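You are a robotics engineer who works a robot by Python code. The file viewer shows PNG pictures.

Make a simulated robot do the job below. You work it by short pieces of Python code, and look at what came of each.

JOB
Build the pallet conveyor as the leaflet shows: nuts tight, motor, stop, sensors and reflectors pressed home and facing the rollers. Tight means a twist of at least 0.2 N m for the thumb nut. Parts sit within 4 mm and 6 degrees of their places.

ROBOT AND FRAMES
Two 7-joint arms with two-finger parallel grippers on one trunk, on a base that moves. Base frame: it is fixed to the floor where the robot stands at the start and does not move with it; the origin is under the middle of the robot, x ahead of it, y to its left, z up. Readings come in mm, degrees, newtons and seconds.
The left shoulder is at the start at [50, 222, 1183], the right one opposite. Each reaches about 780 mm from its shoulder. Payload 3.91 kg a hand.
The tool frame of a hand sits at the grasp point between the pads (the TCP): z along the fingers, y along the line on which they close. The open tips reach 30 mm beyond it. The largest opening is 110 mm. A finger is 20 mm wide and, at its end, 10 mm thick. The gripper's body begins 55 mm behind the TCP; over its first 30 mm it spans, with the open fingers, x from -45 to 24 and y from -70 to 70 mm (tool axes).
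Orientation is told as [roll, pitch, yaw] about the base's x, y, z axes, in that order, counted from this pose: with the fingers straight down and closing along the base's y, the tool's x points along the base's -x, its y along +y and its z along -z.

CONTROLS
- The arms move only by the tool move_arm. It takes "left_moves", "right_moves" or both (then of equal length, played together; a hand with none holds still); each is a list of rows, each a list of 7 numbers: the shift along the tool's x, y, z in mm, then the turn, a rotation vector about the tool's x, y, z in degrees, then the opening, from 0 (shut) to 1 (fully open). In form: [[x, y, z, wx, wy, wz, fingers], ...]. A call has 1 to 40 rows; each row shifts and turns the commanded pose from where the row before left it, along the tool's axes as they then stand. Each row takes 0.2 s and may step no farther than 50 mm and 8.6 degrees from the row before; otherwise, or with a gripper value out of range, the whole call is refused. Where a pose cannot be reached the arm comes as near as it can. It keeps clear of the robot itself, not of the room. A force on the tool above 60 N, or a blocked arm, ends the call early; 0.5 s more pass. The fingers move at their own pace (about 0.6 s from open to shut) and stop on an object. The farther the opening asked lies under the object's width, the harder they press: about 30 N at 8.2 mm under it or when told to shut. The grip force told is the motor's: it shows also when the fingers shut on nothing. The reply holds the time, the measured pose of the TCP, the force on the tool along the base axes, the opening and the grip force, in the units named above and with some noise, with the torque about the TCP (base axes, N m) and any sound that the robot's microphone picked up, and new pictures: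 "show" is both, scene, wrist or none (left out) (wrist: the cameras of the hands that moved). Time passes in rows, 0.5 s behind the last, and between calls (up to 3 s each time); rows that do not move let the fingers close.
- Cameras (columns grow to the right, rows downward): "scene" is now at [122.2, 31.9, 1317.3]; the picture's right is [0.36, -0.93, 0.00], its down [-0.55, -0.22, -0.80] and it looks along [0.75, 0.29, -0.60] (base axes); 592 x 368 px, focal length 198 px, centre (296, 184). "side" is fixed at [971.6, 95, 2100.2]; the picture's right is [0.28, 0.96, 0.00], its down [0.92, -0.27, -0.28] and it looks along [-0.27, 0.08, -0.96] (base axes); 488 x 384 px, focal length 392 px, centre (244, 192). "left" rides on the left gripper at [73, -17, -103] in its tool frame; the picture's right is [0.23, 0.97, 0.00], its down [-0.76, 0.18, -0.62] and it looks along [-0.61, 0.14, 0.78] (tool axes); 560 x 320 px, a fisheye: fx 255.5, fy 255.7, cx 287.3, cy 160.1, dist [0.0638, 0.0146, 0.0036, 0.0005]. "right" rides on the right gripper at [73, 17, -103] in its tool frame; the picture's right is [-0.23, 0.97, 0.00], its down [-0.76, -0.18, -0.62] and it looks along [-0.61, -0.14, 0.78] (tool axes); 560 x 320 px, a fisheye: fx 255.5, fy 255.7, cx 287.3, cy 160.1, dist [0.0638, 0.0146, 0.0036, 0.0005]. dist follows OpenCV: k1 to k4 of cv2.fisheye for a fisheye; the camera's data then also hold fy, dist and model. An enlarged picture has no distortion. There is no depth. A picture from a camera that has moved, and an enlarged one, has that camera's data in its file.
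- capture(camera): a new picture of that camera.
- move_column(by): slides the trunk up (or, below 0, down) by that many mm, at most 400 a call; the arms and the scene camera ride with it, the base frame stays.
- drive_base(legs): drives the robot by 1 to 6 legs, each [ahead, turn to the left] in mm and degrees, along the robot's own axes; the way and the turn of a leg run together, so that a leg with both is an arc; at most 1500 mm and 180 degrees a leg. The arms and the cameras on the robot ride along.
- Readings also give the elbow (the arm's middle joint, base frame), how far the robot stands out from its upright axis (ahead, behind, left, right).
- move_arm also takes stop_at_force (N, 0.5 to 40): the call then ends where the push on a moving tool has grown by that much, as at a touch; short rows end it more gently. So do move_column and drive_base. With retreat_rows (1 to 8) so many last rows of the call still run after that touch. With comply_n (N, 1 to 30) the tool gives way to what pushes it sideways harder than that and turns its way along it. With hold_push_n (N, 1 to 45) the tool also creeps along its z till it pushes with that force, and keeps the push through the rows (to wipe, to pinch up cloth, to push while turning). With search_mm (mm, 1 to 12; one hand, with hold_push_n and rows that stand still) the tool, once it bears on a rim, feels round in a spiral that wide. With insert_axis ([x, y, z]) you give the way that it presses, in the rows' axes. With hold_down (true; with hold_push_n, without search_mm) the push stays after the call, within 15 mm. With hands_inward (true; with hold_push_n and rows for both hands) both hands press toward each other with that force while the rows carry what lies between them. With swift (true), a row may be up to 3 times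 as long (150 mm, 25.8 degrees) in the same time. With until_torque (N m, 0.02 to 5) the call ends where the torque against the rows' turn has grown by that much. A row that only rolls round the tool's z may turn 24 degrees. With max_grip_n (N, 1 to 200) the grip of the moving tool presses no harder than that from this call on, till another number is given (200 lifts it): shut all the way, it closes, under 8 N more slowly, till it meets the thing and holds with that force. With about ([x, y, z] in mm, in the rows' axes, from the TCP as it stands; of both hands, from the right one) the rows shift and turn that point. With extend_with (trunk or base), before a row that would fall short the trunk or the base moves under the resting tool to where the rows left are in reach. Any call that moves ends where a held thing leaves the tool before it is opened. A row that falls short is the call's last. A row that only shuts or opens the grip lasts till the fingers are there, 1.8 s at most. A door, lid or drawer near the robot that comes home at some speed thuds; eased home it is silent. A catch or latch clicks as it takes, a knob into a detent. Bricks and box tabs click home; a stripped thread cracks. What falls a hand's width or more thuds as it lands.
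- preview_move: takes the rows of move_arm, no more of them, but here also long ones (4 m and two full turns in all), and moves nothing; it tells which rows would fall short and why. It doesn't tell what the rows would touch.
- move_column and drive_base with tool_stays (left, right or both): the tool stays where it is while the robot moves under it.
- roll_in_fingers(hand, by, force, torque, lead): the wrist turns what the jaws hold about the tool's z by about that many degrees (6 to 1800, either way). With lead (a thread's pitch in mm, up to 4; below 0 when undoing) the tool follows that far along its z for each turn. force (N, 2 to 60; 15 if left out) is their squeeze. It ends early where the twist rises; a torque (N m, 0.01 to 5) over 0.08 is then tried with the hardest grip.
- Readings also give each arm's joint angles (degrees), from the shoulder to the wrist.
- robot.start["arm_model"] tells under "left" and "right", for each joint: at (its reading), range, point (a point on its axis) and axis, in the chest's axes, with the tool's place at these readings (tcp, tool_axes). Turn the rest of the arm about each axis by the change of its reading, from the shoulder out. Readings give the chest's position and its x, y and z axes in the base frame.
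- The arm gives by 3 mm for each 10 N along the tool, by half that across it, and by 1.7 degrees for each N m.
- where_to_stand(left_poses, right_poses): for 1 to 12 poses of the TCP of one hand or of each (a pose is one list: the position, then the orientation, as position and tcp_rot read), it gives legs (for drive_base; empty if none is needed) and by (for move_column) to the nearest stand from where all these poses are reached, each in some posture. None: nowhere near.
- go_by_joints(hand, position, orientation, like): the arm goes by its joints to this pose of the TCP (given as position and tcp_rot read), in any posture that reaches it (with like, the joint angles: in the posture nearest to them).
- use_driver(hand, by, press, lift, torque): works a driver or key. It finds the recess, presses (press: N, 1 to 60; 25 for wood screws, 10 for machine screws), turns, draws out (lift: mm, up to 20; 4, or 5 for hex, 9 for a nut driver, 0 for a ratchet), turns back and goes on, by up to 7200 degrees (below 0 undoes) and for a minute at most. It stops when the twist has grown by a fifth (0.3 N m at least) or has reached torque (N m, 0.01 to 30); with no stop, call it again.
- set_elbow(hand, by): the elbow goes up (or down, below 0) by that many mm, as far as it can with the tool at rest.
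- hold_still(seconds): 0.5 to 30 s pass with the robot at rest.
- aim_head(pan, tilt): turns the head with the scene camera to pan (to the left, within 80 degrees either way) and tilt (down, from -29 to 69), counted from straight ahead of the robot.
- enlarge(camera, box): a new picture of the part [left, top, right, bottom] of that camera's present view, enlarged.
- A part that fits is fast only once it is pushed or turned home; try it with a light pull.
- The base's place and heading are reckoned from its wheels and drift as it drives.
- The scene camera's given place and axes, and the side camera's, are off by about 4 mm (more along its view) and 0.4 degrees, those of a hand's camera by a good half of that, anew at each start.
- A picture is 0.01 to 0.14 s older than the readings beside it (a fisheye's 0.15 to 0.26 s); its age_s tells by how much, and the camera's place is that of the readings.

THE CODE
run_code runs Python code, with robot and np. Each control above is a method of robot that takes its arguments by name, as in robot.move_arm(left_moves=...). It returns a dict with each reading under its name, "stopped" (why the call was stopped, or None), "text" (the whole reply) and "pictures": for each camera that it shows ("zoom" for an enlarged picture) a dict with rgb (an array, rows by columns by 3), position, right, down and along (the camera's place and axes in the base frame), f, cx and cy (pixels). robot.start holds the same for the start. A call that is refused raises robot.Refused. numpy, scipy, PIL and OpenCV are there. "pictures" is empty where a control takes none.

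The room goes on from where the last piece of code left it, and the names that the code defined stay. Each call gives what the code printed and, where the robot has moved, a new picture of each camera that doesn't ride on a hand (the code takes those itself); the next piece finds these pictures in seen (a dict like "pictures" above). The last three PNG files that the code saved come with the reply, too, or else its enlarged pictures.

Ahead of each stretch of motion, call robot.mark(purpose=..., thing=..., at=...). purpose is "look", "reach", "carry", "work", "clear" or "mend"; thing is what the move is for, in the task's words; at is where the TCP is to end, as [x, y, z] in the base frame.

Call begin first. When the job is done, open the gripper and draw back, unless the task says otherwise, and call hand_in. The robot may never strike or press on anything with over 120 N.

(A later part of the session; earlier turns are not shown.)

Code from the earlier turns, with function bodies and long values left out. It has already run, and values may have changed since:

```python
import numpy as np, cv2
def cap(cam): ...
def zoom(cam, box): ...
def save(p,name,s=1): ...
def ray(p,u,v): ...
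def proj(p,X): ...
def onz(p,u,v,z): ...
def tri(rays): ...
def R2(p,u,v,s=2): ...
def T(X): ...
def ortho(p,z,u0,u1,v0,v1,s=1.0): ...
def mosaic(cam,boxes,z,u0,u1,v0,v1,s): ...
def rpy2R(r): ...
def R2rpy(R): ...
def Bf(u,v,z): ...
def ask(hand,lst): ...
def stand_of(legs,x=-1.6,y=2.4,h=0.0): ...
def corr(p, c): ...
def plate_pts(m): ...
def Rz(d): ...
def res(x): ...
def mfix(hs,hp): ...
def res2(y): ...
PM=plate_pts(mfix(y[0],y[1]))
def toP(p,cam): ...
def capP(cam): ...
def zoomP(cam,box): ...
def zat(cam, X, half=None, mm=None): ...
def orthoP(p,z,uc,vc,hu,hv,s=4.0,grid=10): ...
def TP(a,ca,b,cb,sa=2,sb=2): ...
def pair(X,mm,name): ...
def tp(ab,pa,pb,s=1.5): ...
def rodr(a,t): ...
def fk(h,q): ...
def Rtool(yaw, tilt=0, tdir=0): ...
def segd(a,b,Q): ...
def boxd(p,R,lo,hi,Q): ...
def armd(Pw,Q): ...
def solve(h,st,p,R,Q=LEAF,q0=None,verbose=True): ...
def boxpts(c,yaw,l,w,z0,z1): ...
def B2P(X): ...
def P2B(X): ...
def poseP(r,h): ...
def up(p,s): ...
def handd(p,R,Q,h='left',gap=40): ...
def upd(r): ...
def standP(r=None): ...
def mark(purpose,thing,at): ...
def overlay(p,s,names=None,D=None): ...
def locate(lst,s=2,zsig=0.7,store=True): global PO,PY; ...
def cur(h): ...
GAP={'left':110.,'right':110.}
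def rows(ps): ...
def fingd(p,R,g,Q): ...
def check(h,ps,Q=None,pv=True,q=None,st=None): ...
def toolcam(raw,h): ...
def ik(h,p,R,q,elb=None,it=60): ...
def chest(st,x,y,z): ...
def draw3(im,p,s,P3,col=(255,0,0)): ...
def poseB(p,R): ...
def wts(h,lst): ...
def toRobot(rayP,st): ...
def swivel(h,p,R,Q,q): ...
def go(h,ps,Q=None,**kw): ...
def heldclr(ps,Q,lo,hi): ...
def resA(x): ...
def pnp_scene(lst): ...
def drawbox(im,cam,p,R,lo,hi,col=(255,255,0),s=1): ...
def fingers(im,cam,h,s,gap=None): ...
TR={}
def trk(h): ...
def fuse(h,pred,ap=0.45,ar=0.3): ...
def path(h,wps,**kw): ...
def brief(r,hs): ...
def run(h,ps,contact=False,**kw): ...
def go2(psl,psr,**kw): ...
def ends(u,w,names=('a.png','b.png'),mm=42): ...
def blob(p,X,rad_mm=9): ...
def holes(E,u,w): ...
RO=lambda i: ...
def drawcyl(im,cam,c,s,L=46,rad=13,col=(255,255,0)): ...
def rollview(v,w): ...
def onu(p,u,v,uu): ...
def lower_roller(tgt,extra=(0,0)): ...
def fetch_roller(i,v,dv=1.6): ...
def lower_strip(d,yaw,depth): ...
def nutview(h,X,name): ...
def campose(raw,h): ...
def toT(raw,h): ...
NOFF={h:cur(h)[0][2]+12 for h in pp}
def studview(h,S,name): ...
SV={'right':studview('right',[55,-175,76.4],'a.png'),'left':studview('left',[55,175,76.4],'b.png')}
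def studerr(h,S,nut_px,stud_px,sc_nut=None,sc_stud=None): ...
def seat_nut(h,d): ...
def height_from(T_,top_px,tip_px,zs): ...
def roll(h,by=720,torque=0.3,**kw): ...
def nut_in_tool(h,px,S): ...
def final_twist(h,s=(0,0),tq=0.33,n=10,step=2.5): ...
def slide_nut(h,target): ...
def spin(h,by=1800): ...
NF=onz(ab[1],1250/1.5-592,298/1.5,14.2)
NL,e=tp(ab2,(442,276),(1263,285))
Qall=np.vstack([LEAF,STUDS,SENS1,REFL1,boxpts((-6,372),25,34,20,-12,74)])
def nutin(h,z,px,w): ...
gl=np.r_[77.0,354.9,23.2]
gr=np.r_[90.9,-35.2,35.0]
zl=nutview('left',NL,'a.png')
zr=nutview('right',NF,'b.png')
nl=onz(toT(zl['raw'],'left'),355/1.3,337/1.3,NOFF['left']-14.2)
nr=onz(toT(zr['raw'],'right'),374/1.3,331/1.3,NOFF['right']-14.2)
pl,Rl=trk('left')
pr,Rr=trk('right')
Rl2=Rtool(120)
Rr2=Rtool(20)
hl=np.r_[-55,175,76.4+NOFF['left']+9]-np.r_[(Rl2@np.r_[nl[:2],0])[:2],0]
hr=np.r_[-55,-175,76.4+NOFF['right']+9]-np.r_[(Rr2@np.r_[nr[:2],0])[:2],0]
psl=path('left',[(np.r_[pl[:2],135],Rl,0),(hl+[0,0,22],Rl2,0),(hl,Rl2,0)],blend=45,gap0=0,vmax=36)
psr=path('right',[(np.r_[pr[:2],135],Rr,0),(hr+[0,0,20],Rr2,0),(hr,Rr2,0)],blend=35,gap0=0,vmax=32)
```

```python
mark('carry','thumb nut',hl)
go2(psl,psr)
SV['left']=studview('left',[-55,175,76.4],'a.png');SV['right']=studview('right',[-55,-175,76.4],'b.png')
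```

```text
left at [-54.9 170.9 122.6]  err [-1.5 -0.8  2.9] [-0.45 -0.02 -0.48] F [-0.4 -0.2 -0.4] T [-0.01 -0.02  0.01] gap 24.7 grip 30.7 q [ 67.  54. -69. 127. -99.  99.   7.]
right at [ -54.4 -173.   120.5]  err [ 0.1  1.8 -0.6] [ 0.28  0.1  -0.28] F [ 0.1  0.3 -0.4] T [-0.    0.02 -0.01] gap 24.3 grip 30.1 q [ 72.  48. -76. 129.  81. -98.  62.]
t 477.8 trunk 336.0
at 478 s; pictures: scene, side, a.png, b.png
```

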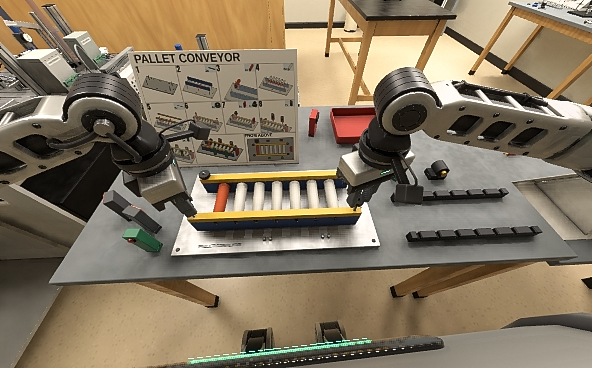

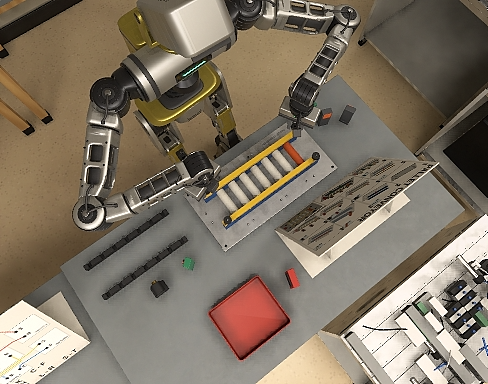

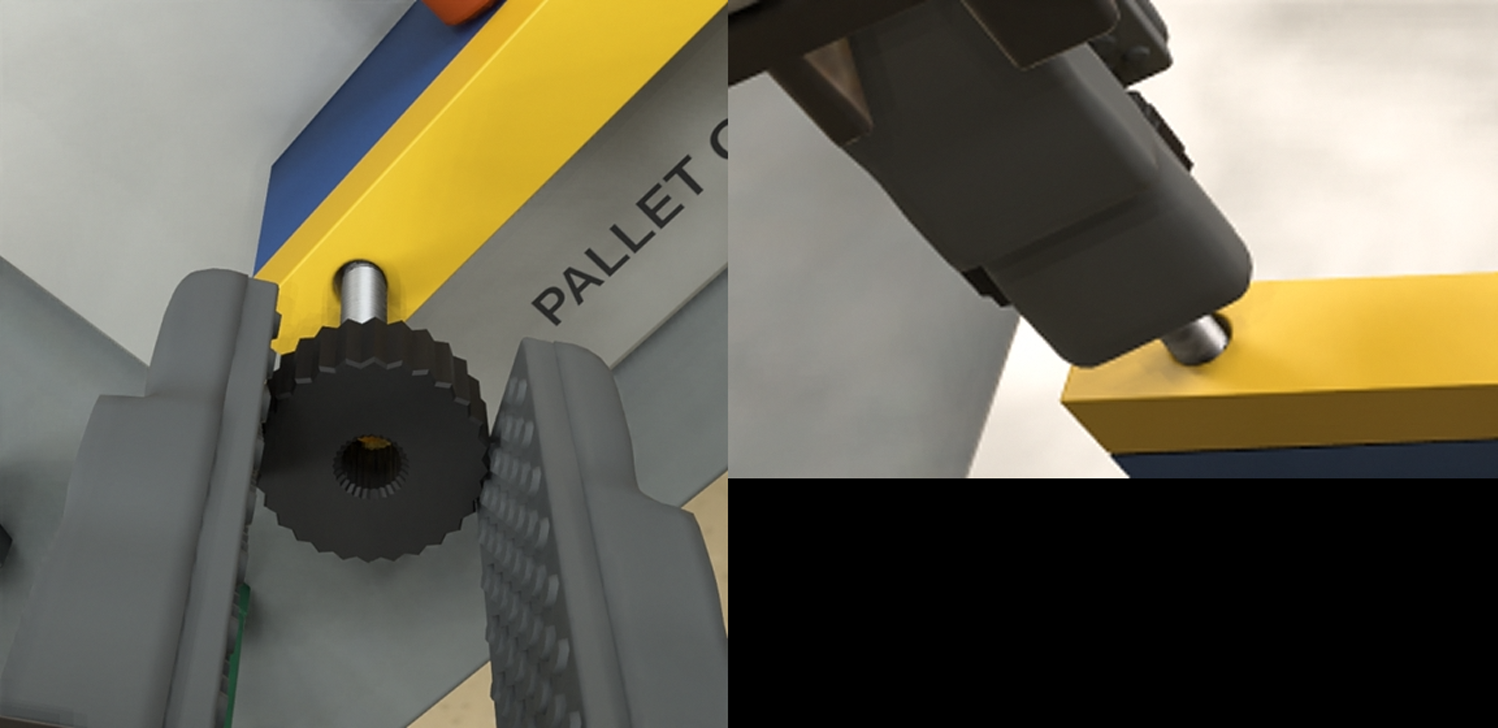

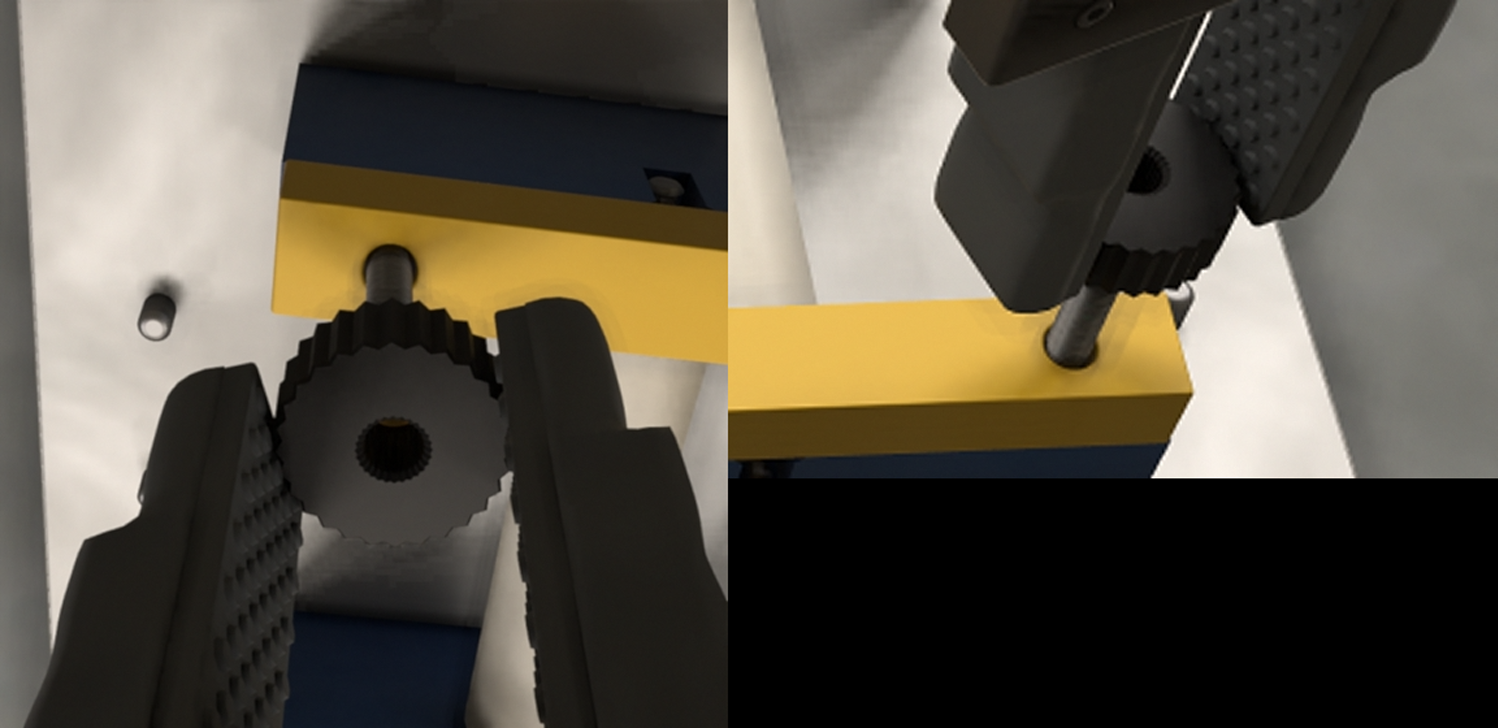

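```python
dl=studerr('left',[-55,175],(371,462),(363,281))
dr=studerr('right',[-55,-175],(394,449),(390,266),(1143,168),(1071,346))
# height check from the strip's width in the right camera
T_=toT(SV['right'][0]['raw'],'right');d=cur('right')[0][2]-59
a=onz(T_,281/1.3,198/1.3,d);b=onz(T_,273/1.3,312/1.3,d);print(np.linalg.norm(a-b))
T_=toT(SV['left'][0]['raw'],'left');d=cur('left')[0][2]-59
a=onz(T_,495/1.3,14/1.3,d);a2=onz(T_,275/1.3,262/1.3,d);b=onz(T_,560/1.3,168/1.3,d);print(np.linalg.norm(np.cross(b-a,(a2-a)/np.linalg.norm(a2-a))))
z_=SV['right'][0];print(onz(z_,155/1.3,326/1.3,7.2),onz(z_,390/1.3,266/1.3,59))
print({k:v for k,v in PM.items()})
```

```text
left nut [-3.05 -0.37 20.05] stud [-2.92 -1.94 63.55] move by [1.43 0.66] reading then [-53.47 171.58]
right nut [ 0.61  0.08 21.45] stud [ 3.75  0.3  61.45] move by [-3.03 -0.85] reading then [ -57.4  -173.87]
  scene nut [ -53.72 -175.08   99.  ] stud [ -55.98 -174.9    59.  ] move by [-1.28  0.08]
15.524563385975805
18.823122613438713
[ -19.94 -209.66    7.2 ] [ -58.25 -172.72   59.  ]
{'sNLtop': array([-55.  , 175.  ,  76.37]), 'sNLb': array([-55., 175.,   0.]), 'cNL': array([-117.,  234.,    0.]), 'bNL': array([-105.,  222.,    1.]), 'sNRtop': array([ -55.  , -175.  ,   76.37]), 'sNRb': array([ -55., -175.,    0.]), 'cNR': array([-117., -234.,    0.]), 'bNR': array([-105., -222.,    1.]), 'sFLtop': array([ 55.  , 175.  ,  76.37]), 'sFLb': array([ 55., 175.,   0.]), 'cFL': array([117., 234.,   0.]), 'bFL': array([105., 222.,   1.]), 'sFRtop': array([  55.  , -175.  ,   76.37]), 'sFRb': array([  55., -175.,    0.]), 'cFR': array([ 117., -234.,    0.]), 'bFR': array([ 105., -222.,    1.]), 'm1': array([ 92.  , 151.  ,   7.22]), 'm2': array([ 92.  , 119.  ,   7.22]), 'r1a': array([92.  , 33.5 ,  7.22]), 'r1b': array([92.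  , 11.5 ,  7.22]), 'r2a': array([  92.  , -101.5 ,    7.22]), 'r2b': array([  92.  , -123.5 ,    7.22]), 'g1a': array([-92.  ,  29.5 ,   7.22]), 'g1b': array([-92.  ,  15.5 ,   7.22]), 'g2a': array([ -92.  , -105.5 ,    7.22]), 'g2b': array([ -92.  , -119.5 ,    7.22]), 'st_f': array([  18.  , -212.  ,    7.22]), 'st_n': array([ -18.  , -212.  ,    7.22]), 'nutL1': array([ 64.87, 285.52,   2.3 ]), 'nutL2': array([ 77.28, 354.69,   2.3 ]), 'leafTR': array([305.46, -63.46, 253.46]), 'tabNL': array([-157.8,  476.3,  -12. ]), 's1h': array([-93.68, 437.15,   2.  ]), 'gNL': array([-102.8,  295.8,   73.7]), 'gFR': array([-85.7, 267.7,  73.7])}
at 478 s; pictures: none, as the robot has not moved
```

```python
def circ(im,cam,C,r,s,col=(255,255,0)):
    t=np.linspace(0,2*np.pi,60);q=proj(cam,np.array(C)+np.stack([r*np.cos(t),r*np.sin(t),0*t],1))*s
    cv2.polylines(im,[np.round((q-.5)*8).astype(np.int32)],False,col,1,cv2.LINE_AA,3)
ims=[]
for h,S,d in (('left',[-55,175],dl),('right',[-55,-175],dr)):
    s_=SV[h][1];im=up(s_,2);w=cur(h)[0][2]-(NOFF[h]-14.2);C=np.r_[np.array(S)-d,w]
    circ(im,s_,C,13,2);circ(im,s_,C-[0,0,10],13,2,(0,255,255));circ(im,s_,C,4,2);circ(im,s_,np.r_[S,59],3,2,(255,0,0));ims.append(im)
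save(ims[0],'a.png');save(ims[1],'b.png')
```

```text
at 478 s; pictures: a.png, b.png
```

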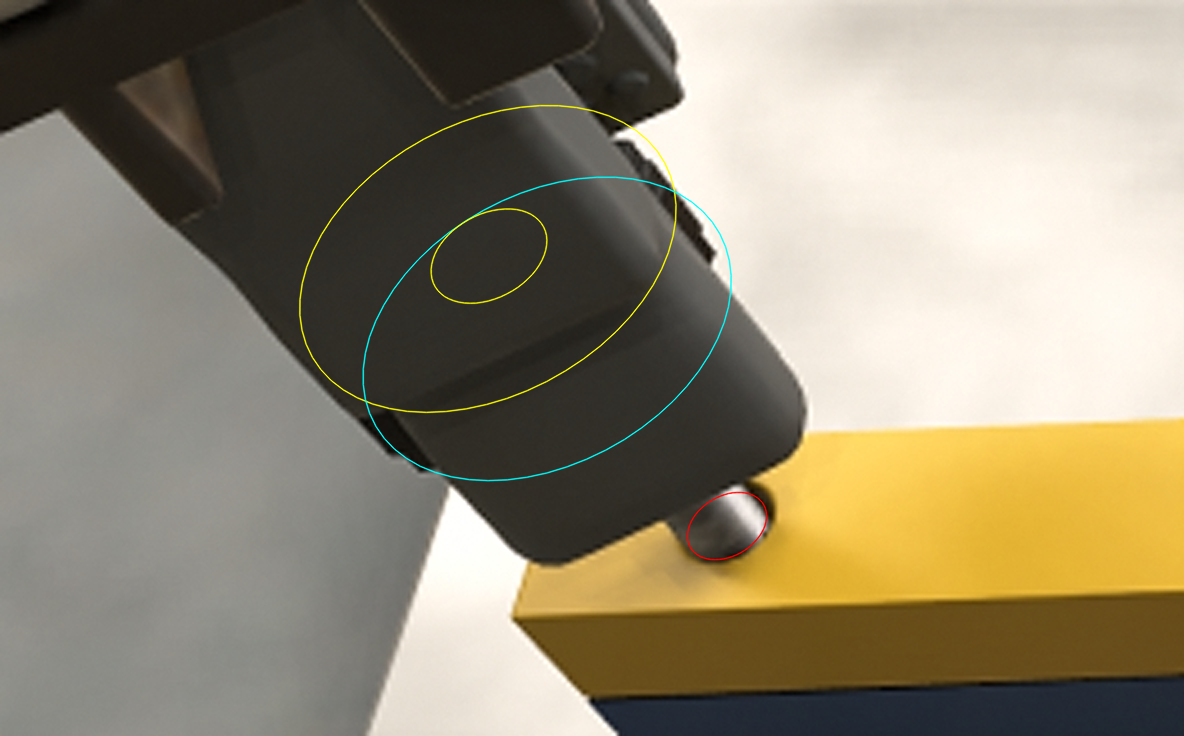

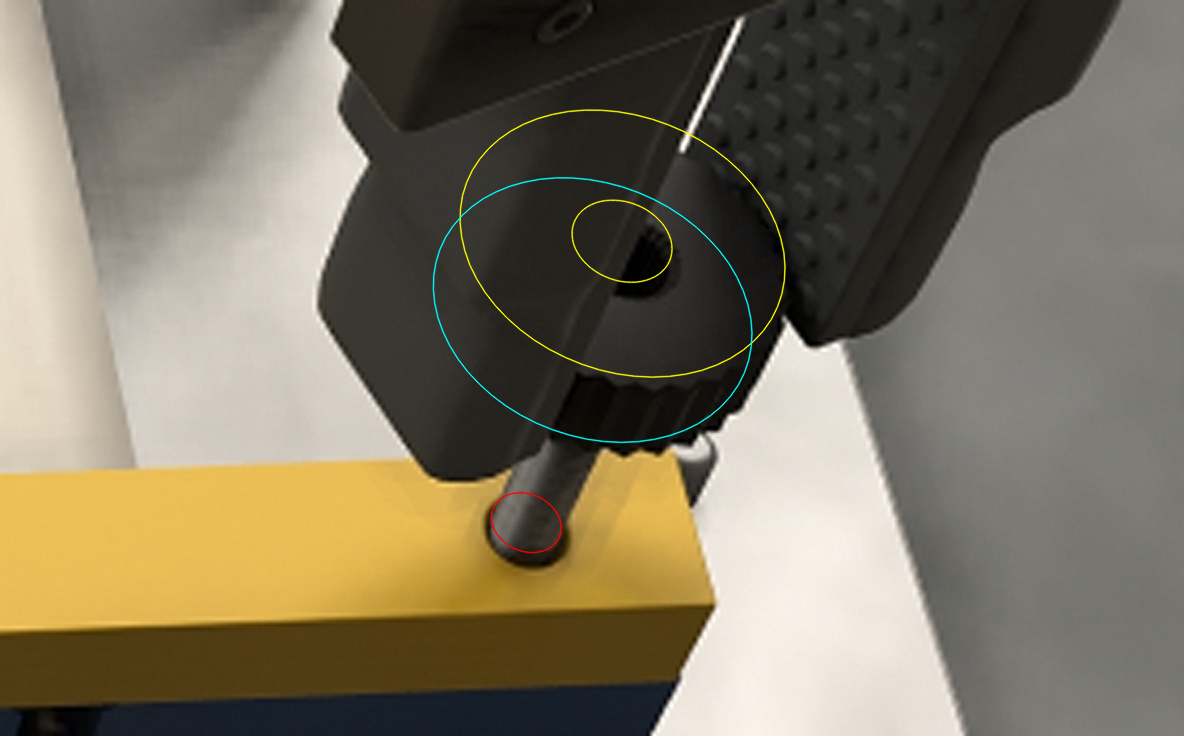

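```python
print(trk('left')[0],trk('right')[0])
bl=slide_nut('left',cur('left')[0][:2]+[1.7,0.5])
br=slide_nut('right',np.array([-54.4,-173.0])+[-2.6,-0.6])
SV['left']=studview('left',[-55,175,66],'a.png');SV['right']=studview('right',[-55,-175,66],'b.png')
```

```text
[-54.08 171.34 120.96] [ -54.45 -174.01  120.78]
corr [0.88 0.08 0.  ] 11.900000000000063
left at [-54.  172.5  97.1]  err [-0.8  1.1  5.5] [-0.31 -0.02 -0.23] F [-0.1 -0.1  0.4] T [ 0.01 -0.    0.01] gap 24.7 grip 30.0 q [  64.   54.  -71.  126. -104.   96.    6.]
t 480.7 trunk 336.0 stopped in row 12 (left hand): the force on the tool changed by as much as was asked; the commanded pose now lies on the row's line, as far along as the tool got
nut bottom at 62.80000000000007
corr [-2.55  0.41  0.  ] 8.80000000000004
right at [ -56.5 -172.4  112.2]  err [ 0.5  1.2 17.7] [ 0.16  0.17 -0.19] F [-0.  -0.1  0. ] T [-0.03  0.01 -0.02] gap 24.3 grip 29.5 q [ 71.  48. -77. 129.  80. -97.  62.]
t 482.5 trunk 336.0 stopped in row 7 (right hand): the force on the tool changed by as much as was asked; the commanded pose now lies on the row's line, as far along as the tool got
nut bottom at 76.5
at 483 s; pictures: scene, side, a.png, b.png
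```

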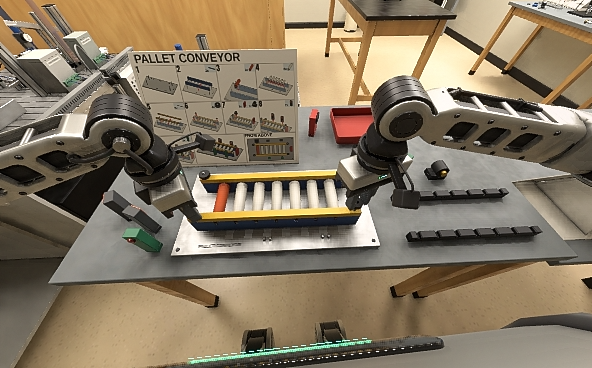

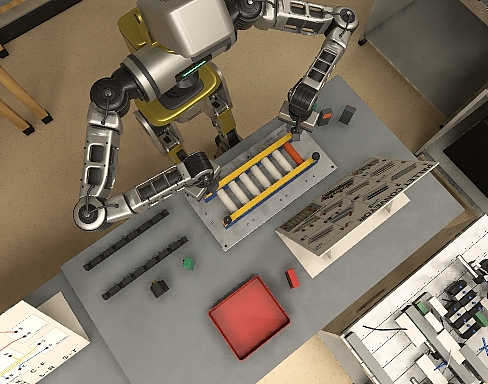

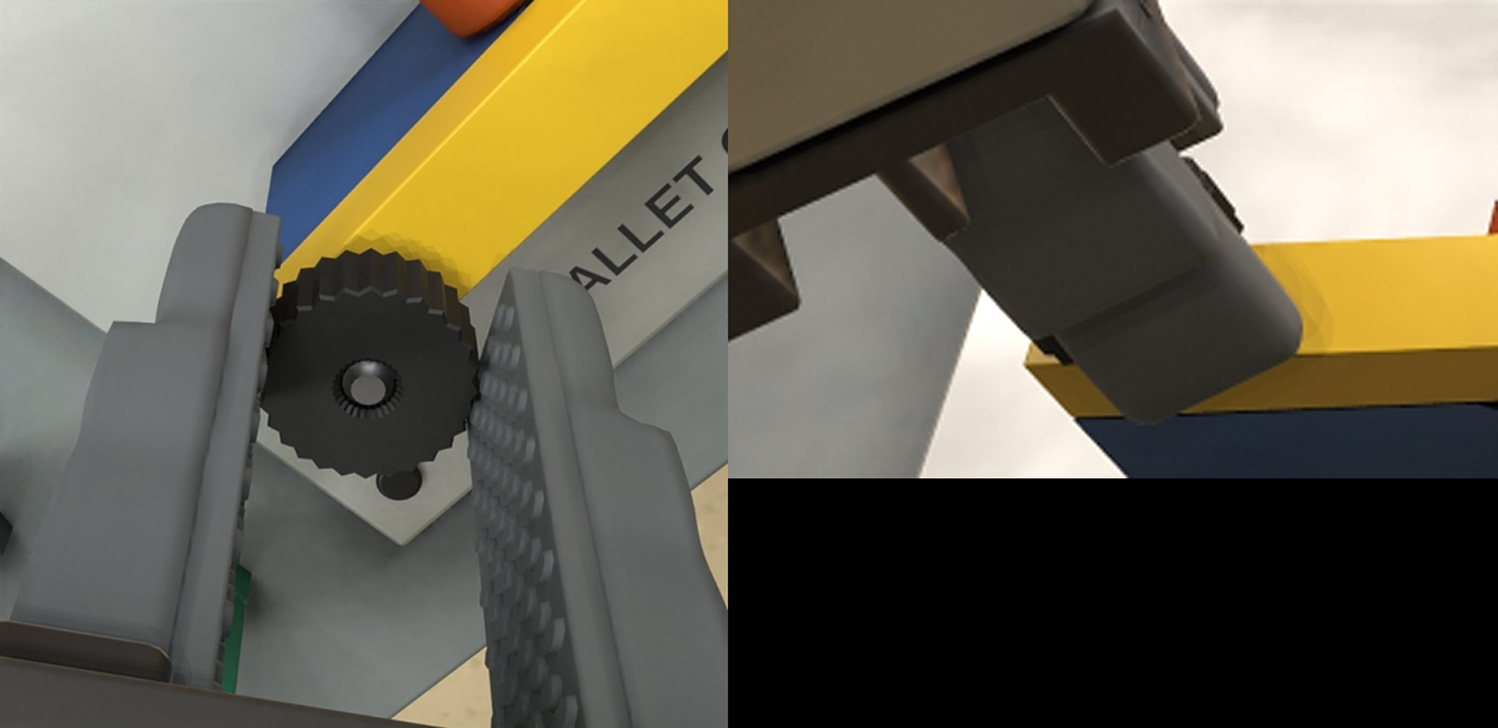

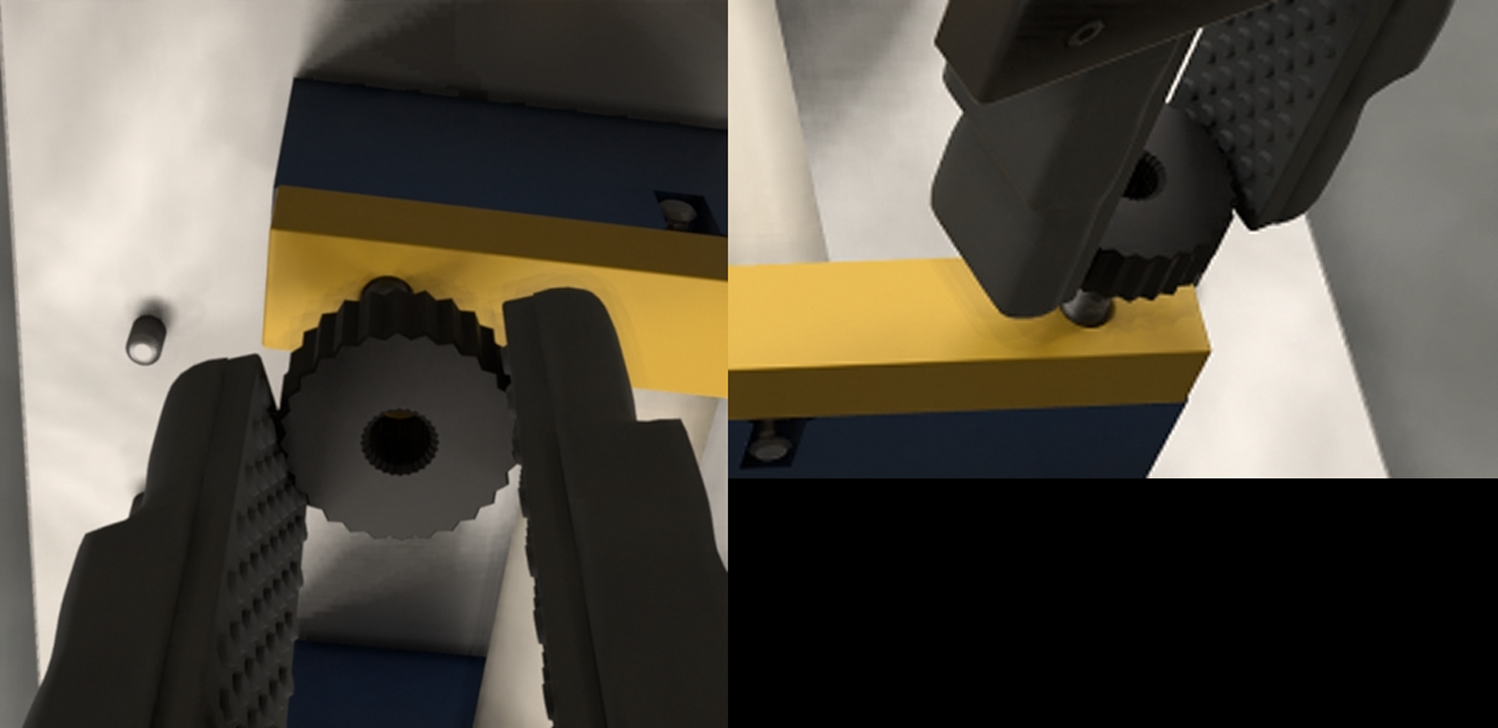

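```python
dr=studerr('right',[-55,-175],(400,441),(387,302),(1141,175),(1086,306))
print(trk('right')[0],cur('right')[0])
```

```text
right nut [ 0.66  0.1  21.45] stud [ 1.65 -1.3  53.15] move by [-0.46 -1.65] reading then [ -56.97 -174.06]
  scene nut [ -55.76 -174.23   90.7 ] stud [ -56.11 -174.67   59.  ] move by [ 0.76 -0.77]
[ -56.51 -172.41  112.15] [ -56.51 -172.41  112.15]
at 483 s; pictures: none, as the robot has not moved
```

```python
p0,Rc=cur('right');p1=p0+[-0.1,-1.6,0]
ps=[(p0,Rc,0),(p1+[0,0,1],Rc,0)]+[(p1+[0,0,-x],Rc,0) for x in (0,1.5,3,6,9,12,14,16,17.5)]
mark('mend','thumb nut',p1+[0,0,-14])
r=run('right',ps,stop_at_force=6,contact=True);print('nut bottom',cur('right')[0][2]-NOFF['right'])
SV['right']=studview('right',[-55,-175,66],'b.png')
```

```text
right at [ -55.1 -174.2   98.1]  err [ 1.5 -0.2  3.4] [-0.03 -0.22  0.1 ] F [ 0.1  3.5 -0.1] T [-0.04 -0.09 -0.01] gap 24.3 grip 29.5 q [ 69.  49. -78. 129.  77. -95.  61.]
t 485.3 trunk 336.0 stopped in row 10 (right hand): the force on the tool changed by as much as was asked; the commanded pose now lies on the row's line, as far along as the tool got
nut bottom 62.40000000000009
at 485 s; pictures: scene, side, b.png
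```

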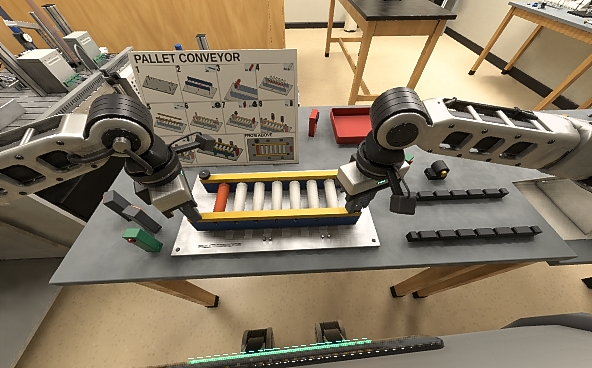

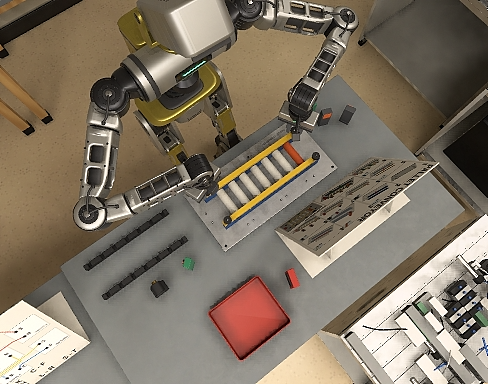

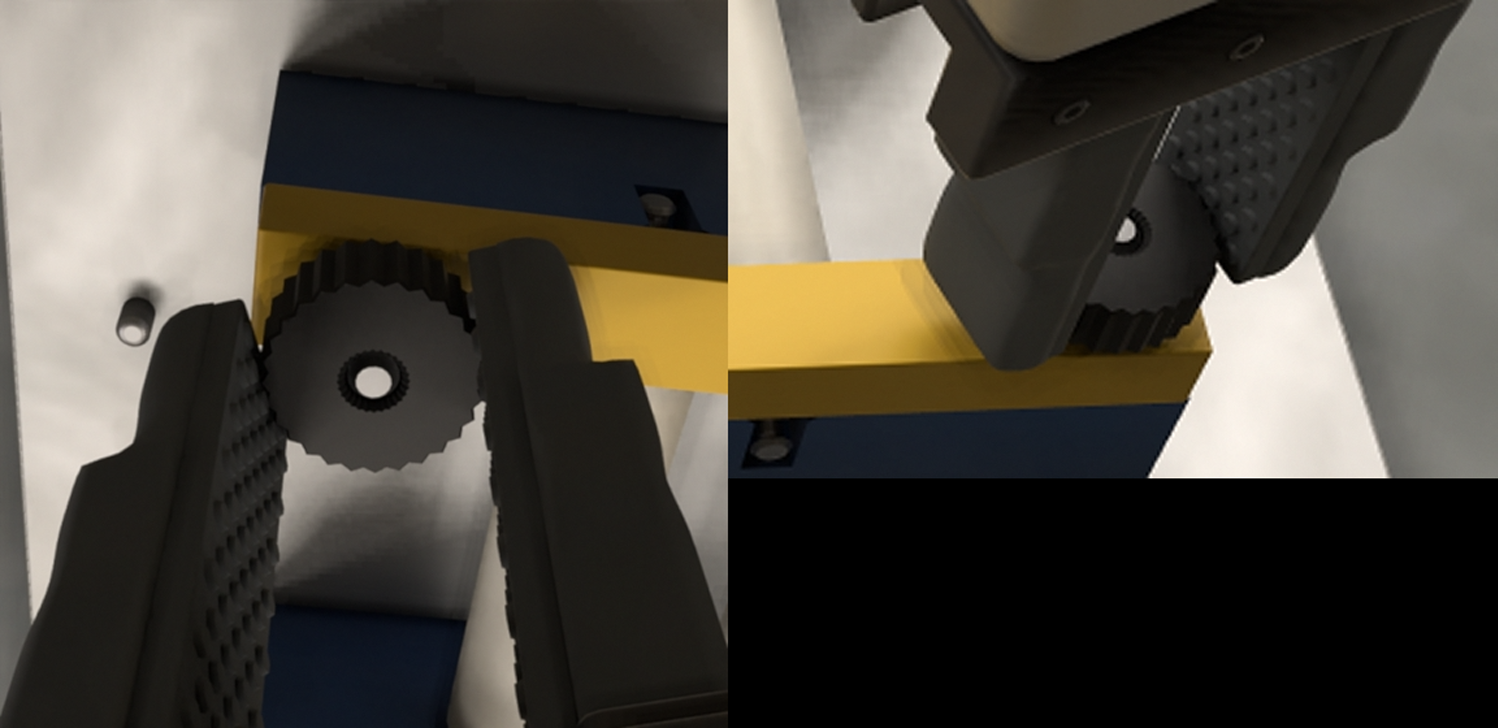

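```python
mark('work','thumb nut',np.r_[-55,175,cur('left')[0][2]-3])
g=34/110
r=upd(robot.move_arm(left_moves=[[0,0,0,0,0,0,g],[-2.8,-0.3,0,0,0,0,g]]));brief(r,['left'])
r=roll('left',by=1800,torque=0.3)
z=nutview('left',[-55,175,73.2],'a.png')
```

```text
left at [-54.4 174.4  98.4]  err [-1.2  3.   6.8] [-0.28  0.12 -0.33] F [-0.3 -0.3  0. ] T [ 0.01 -0.02  0.  ] gap 34.0 grip 0.0 q [  64.   55.  -71.  126. -103.   96.    6.]
t 486.3 trunk 336.0
left at [-56.5 175.2  94.1]  F [ 0.4  0.7 -0.2] T [-0.03  0.    0.01] gap 39.0 grip 0.1 q [  62.   54.  -69.  126. -104.   98. -155.]
t 551.9 trunk 336.0 fingers rolled: 1240.0 strokes: 8
[ -0.7    0.7  -40.98] None
at 552 s; pictures: scene, side, a.png
```

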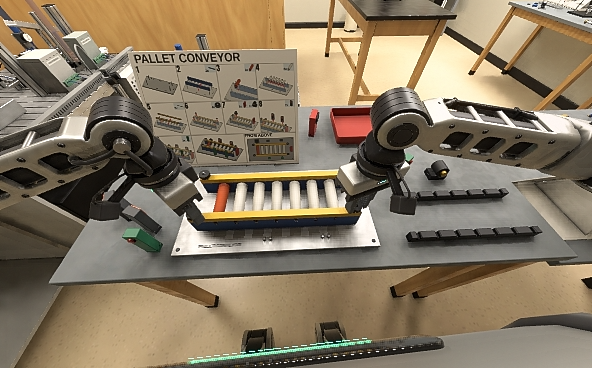

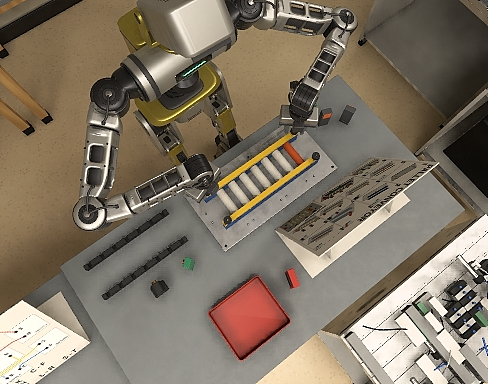

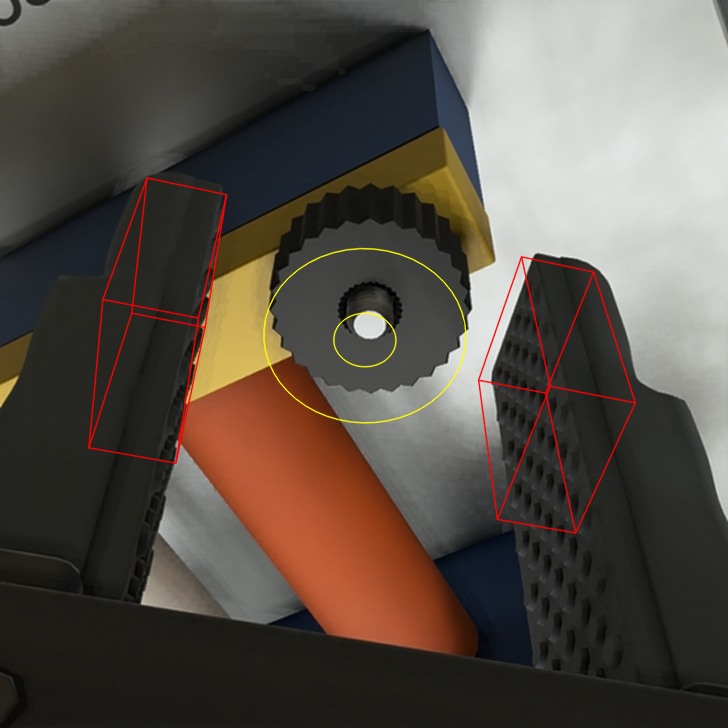

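```python
T_=toT(z['raw'],'left');n=onz(T_,371/1.3,308/1.3,cur('left')[0][2]-73.4);print(n)
mark('work','thumb nut',np.r_[-55,175,93.5])
if np.hypot(*n[:2])>2.5:
    r=upd(robot.move_arm(left_moves=[[float(n[0]*0.7),float(n[1]*0.7),0.7,0,0,0,39/110]]))
r=roll('left',by=900,torque=0.3)
z=nutview('left',[-55,175,73.2],'a.png')
```

```text
[ 2.46  0.43 20.65]
left at [-56.  176.1  92.8]  F [0.  0.5 0.6] T [ 0.02  0.   -0.01] gap 39.3 grip 0.1 q [  54.   53.  -60.  126. -106.  102.  -31.]
t 585.4 trunk 336.0 fingers rolled: 199.0 strokes: 4 stopped: it turns too hard, or the strokes slip, at about 0.26 N m
[ 0.8   0.8  85.22] it turns too hard, or the strokes slip, at about 0.26 N m
at 585 s; pictures: scene, side, a.png
```

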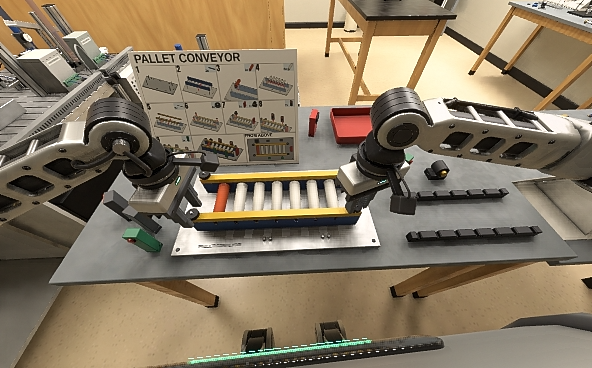

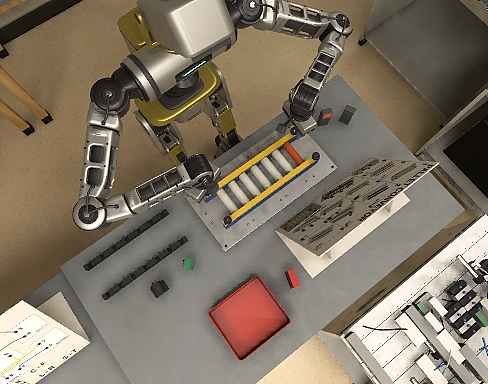

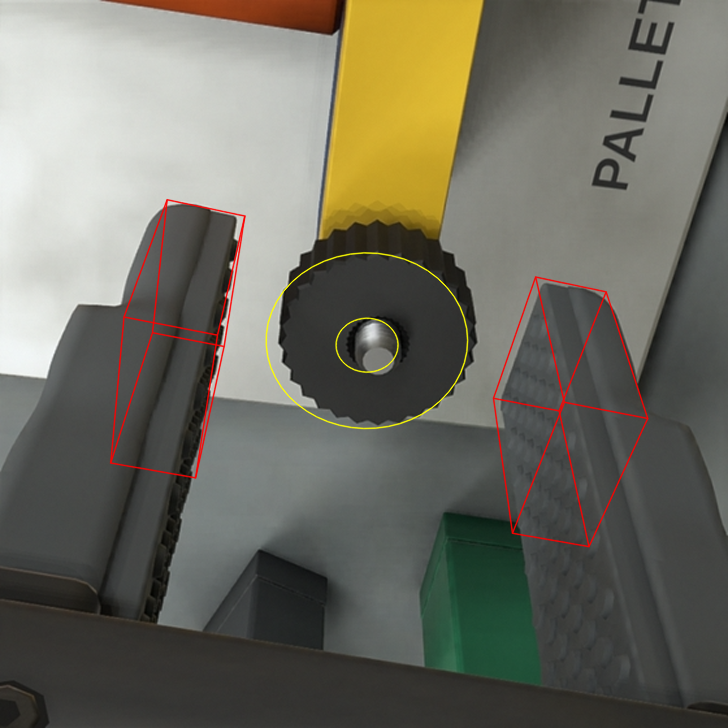

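```python
mark('work','thumb nut',cur('left')[0])
r=final_twist('left',s=(0,0),tq=0.33,n=12)
r=upd(robot.move_arm(left_moves=[[0,0,0,0,0,0,40/110]]));GAP['left']=40;TR['left']=cur('left')
mark('work','thumb nut',cur('right')[0]+[0,0,-4])
r=roll('right',by=1800,torque=0.3)
z=nutview('right',[-55,-175,73.2],'a.png')
```

```text
left at [-56.1 176.2  92.8]  F [-1.  -0.  -0.3] T [ 0.04  0.02 -0.02] gap 24.1 grip 30.2 q [  54.   53.  -60.  126. -106.  102.  -31.]
t 586.1 trunk 336.0
left at [-56.1 176.2  92.8]  F [ 2.9 -1.3  0.7] T [-0.01  0.    0.29] gap 24.1 grip 30.0 q [  55.   53.  -62.  126. -106.  100.  -60.]
t 590.0 trunk 336.0
yaw 85.2237180843437 -> 56.02371808434373
right at [ -56.4 -174.5   93. ]  F [ 0.1 -0.3 -0.8] T [ 0.01 -0.02  0.  ] gap 39.0 grip 0.1 q [  41.   39.  -48.  129.   64. -115.  143.]
t 655.2 trunk 336.0 fingers rolled: 1170.0 strokes: 8
[  1.1    0.5  -70.78] None
at 655 s; pictures: scene, side, a.png
```

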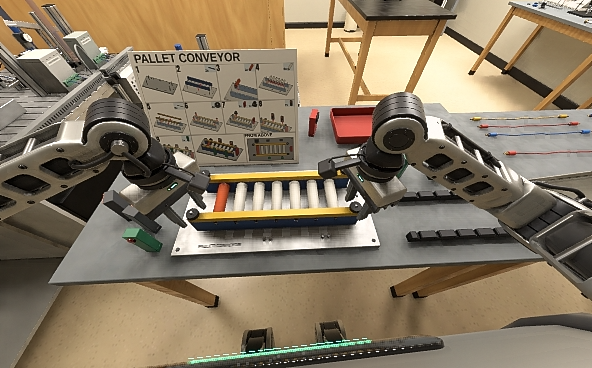

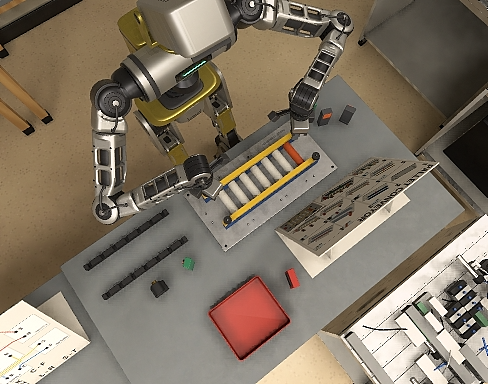

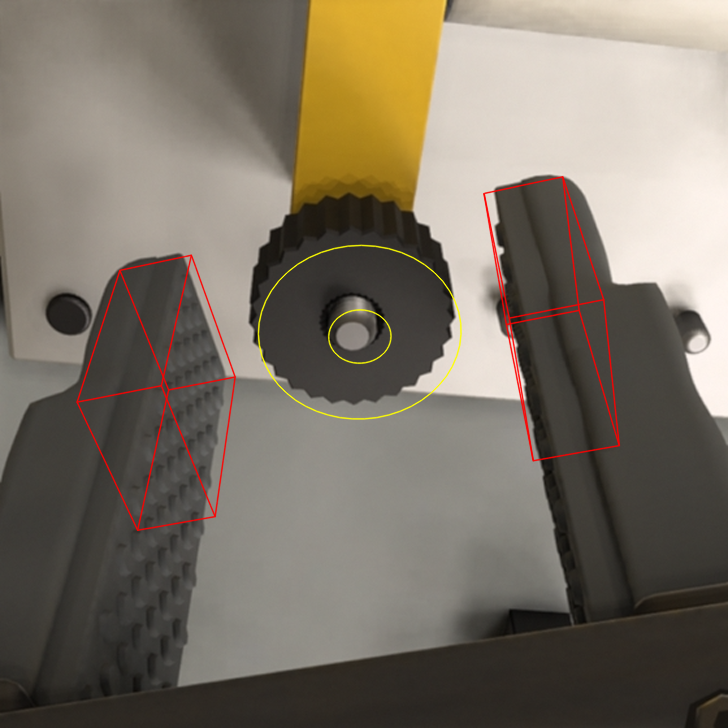

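```python
mark('work','thumb nut',cur('right')[0]+[0,0,-0.7])
r=roll('right',by=900,torque=0.3)
z=nutview('right',[-55,-175,73.2],'a.png')
```

```text
right at [ -56.2 -173.7   91.4]  F [ 0.8 -0.6 -0.8] T [ 0.   -0.04  0.02] gap 39.6 grip 0.0 q [  48.   43.  -56.  129.   67. -109.   68.]
t 687.4 trunk 336.0 fingers rolled: 270.0 strokes: 4 stopped: it turns too hard, or the strokes slip, at about 0.25 N m
[ 0.5  -0.7   7.42] it turns too hard, or the strokes slip, at about 0.25 N m
at 687 s; pictures: scene, side, a.png
```

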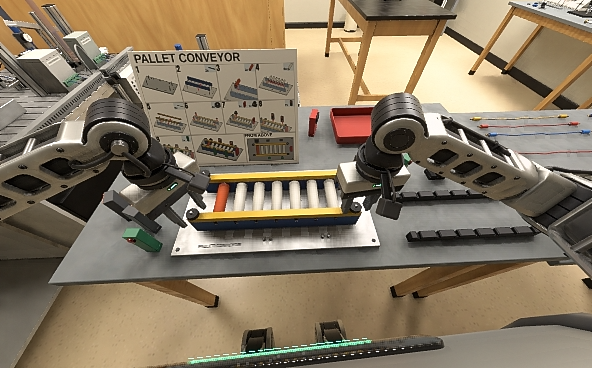

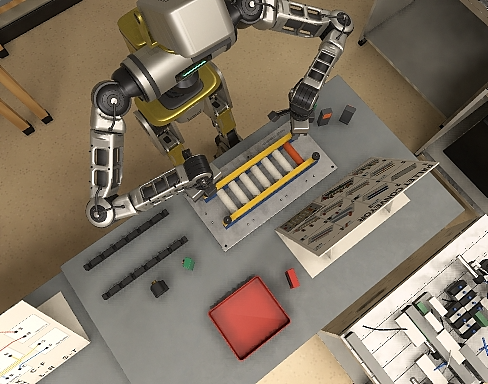

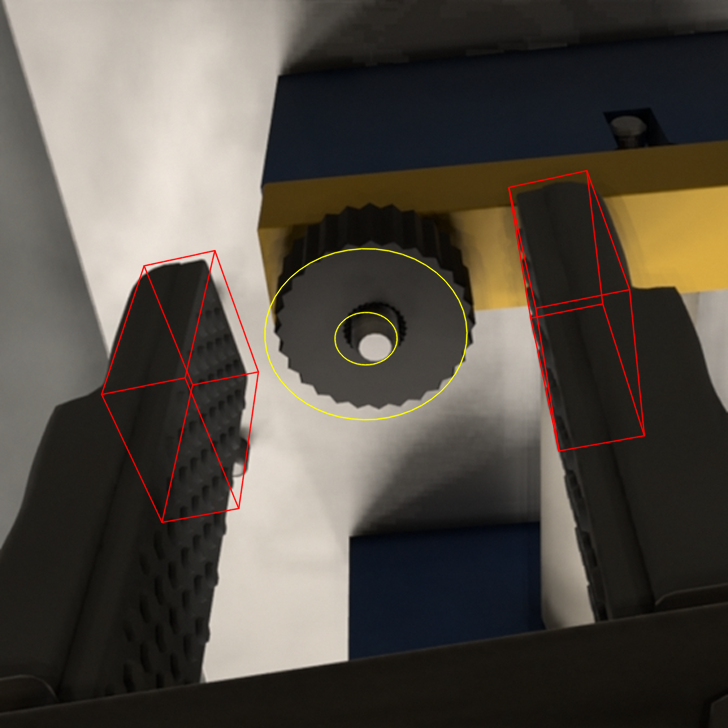

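```python
mark('work','thumb nut',cur('right')[0])
r=final_twist('right',s=(0,0.3),tq=0.33,n=12)
mark('clear','thumb nut',cur('right')[0])
r=upd(robot.move_arm(right_moves=[[0,0,0,0,0,0,42/110]]));GAP['right']=42;TR['right']=cur('right');brief(r,['right'])
ab=pair([310,-122,40],60,'a.png');ab2=pair([88,-463,15],45,'b.png')
```

```text
right at [ -56.1 -173.7   91.4]  F [ 0.4 -2.5 -1. ] T [-0.16  0.01 -0.03] gap 24.6 grip 29.6 q [  49.   43.  -57.  129.   68. -109.   69.]
t 688.2 trunk 335.0
right at [ -56.1 -173.6   91.3]  F [-0.1  0.9 -0.3] T [ 0.    0.05 -0.09] gap 24.6 grip 30.2 q [  57.   46.  -66.  129.   71. -103.  100.]
t 692.1 trunk 337.0 stopped in row 12 (right hand): the torque grew by the amount asked; the commanded pose is now the measured one
yaw 7.423718084343698 -> -21.5762819156563
right at [ -56.1 -173.6   91.3]  F [ 0.3  0.3 -0.3] T [ 0.    0.03 -0.02] gap 41.6 grip 0.1 q [  57.   46.  -66.  129.   71. -103.  100.]
t 692.7 trunk 337.0
at 693 s; pictures: scene, side, a.png, b.png
```

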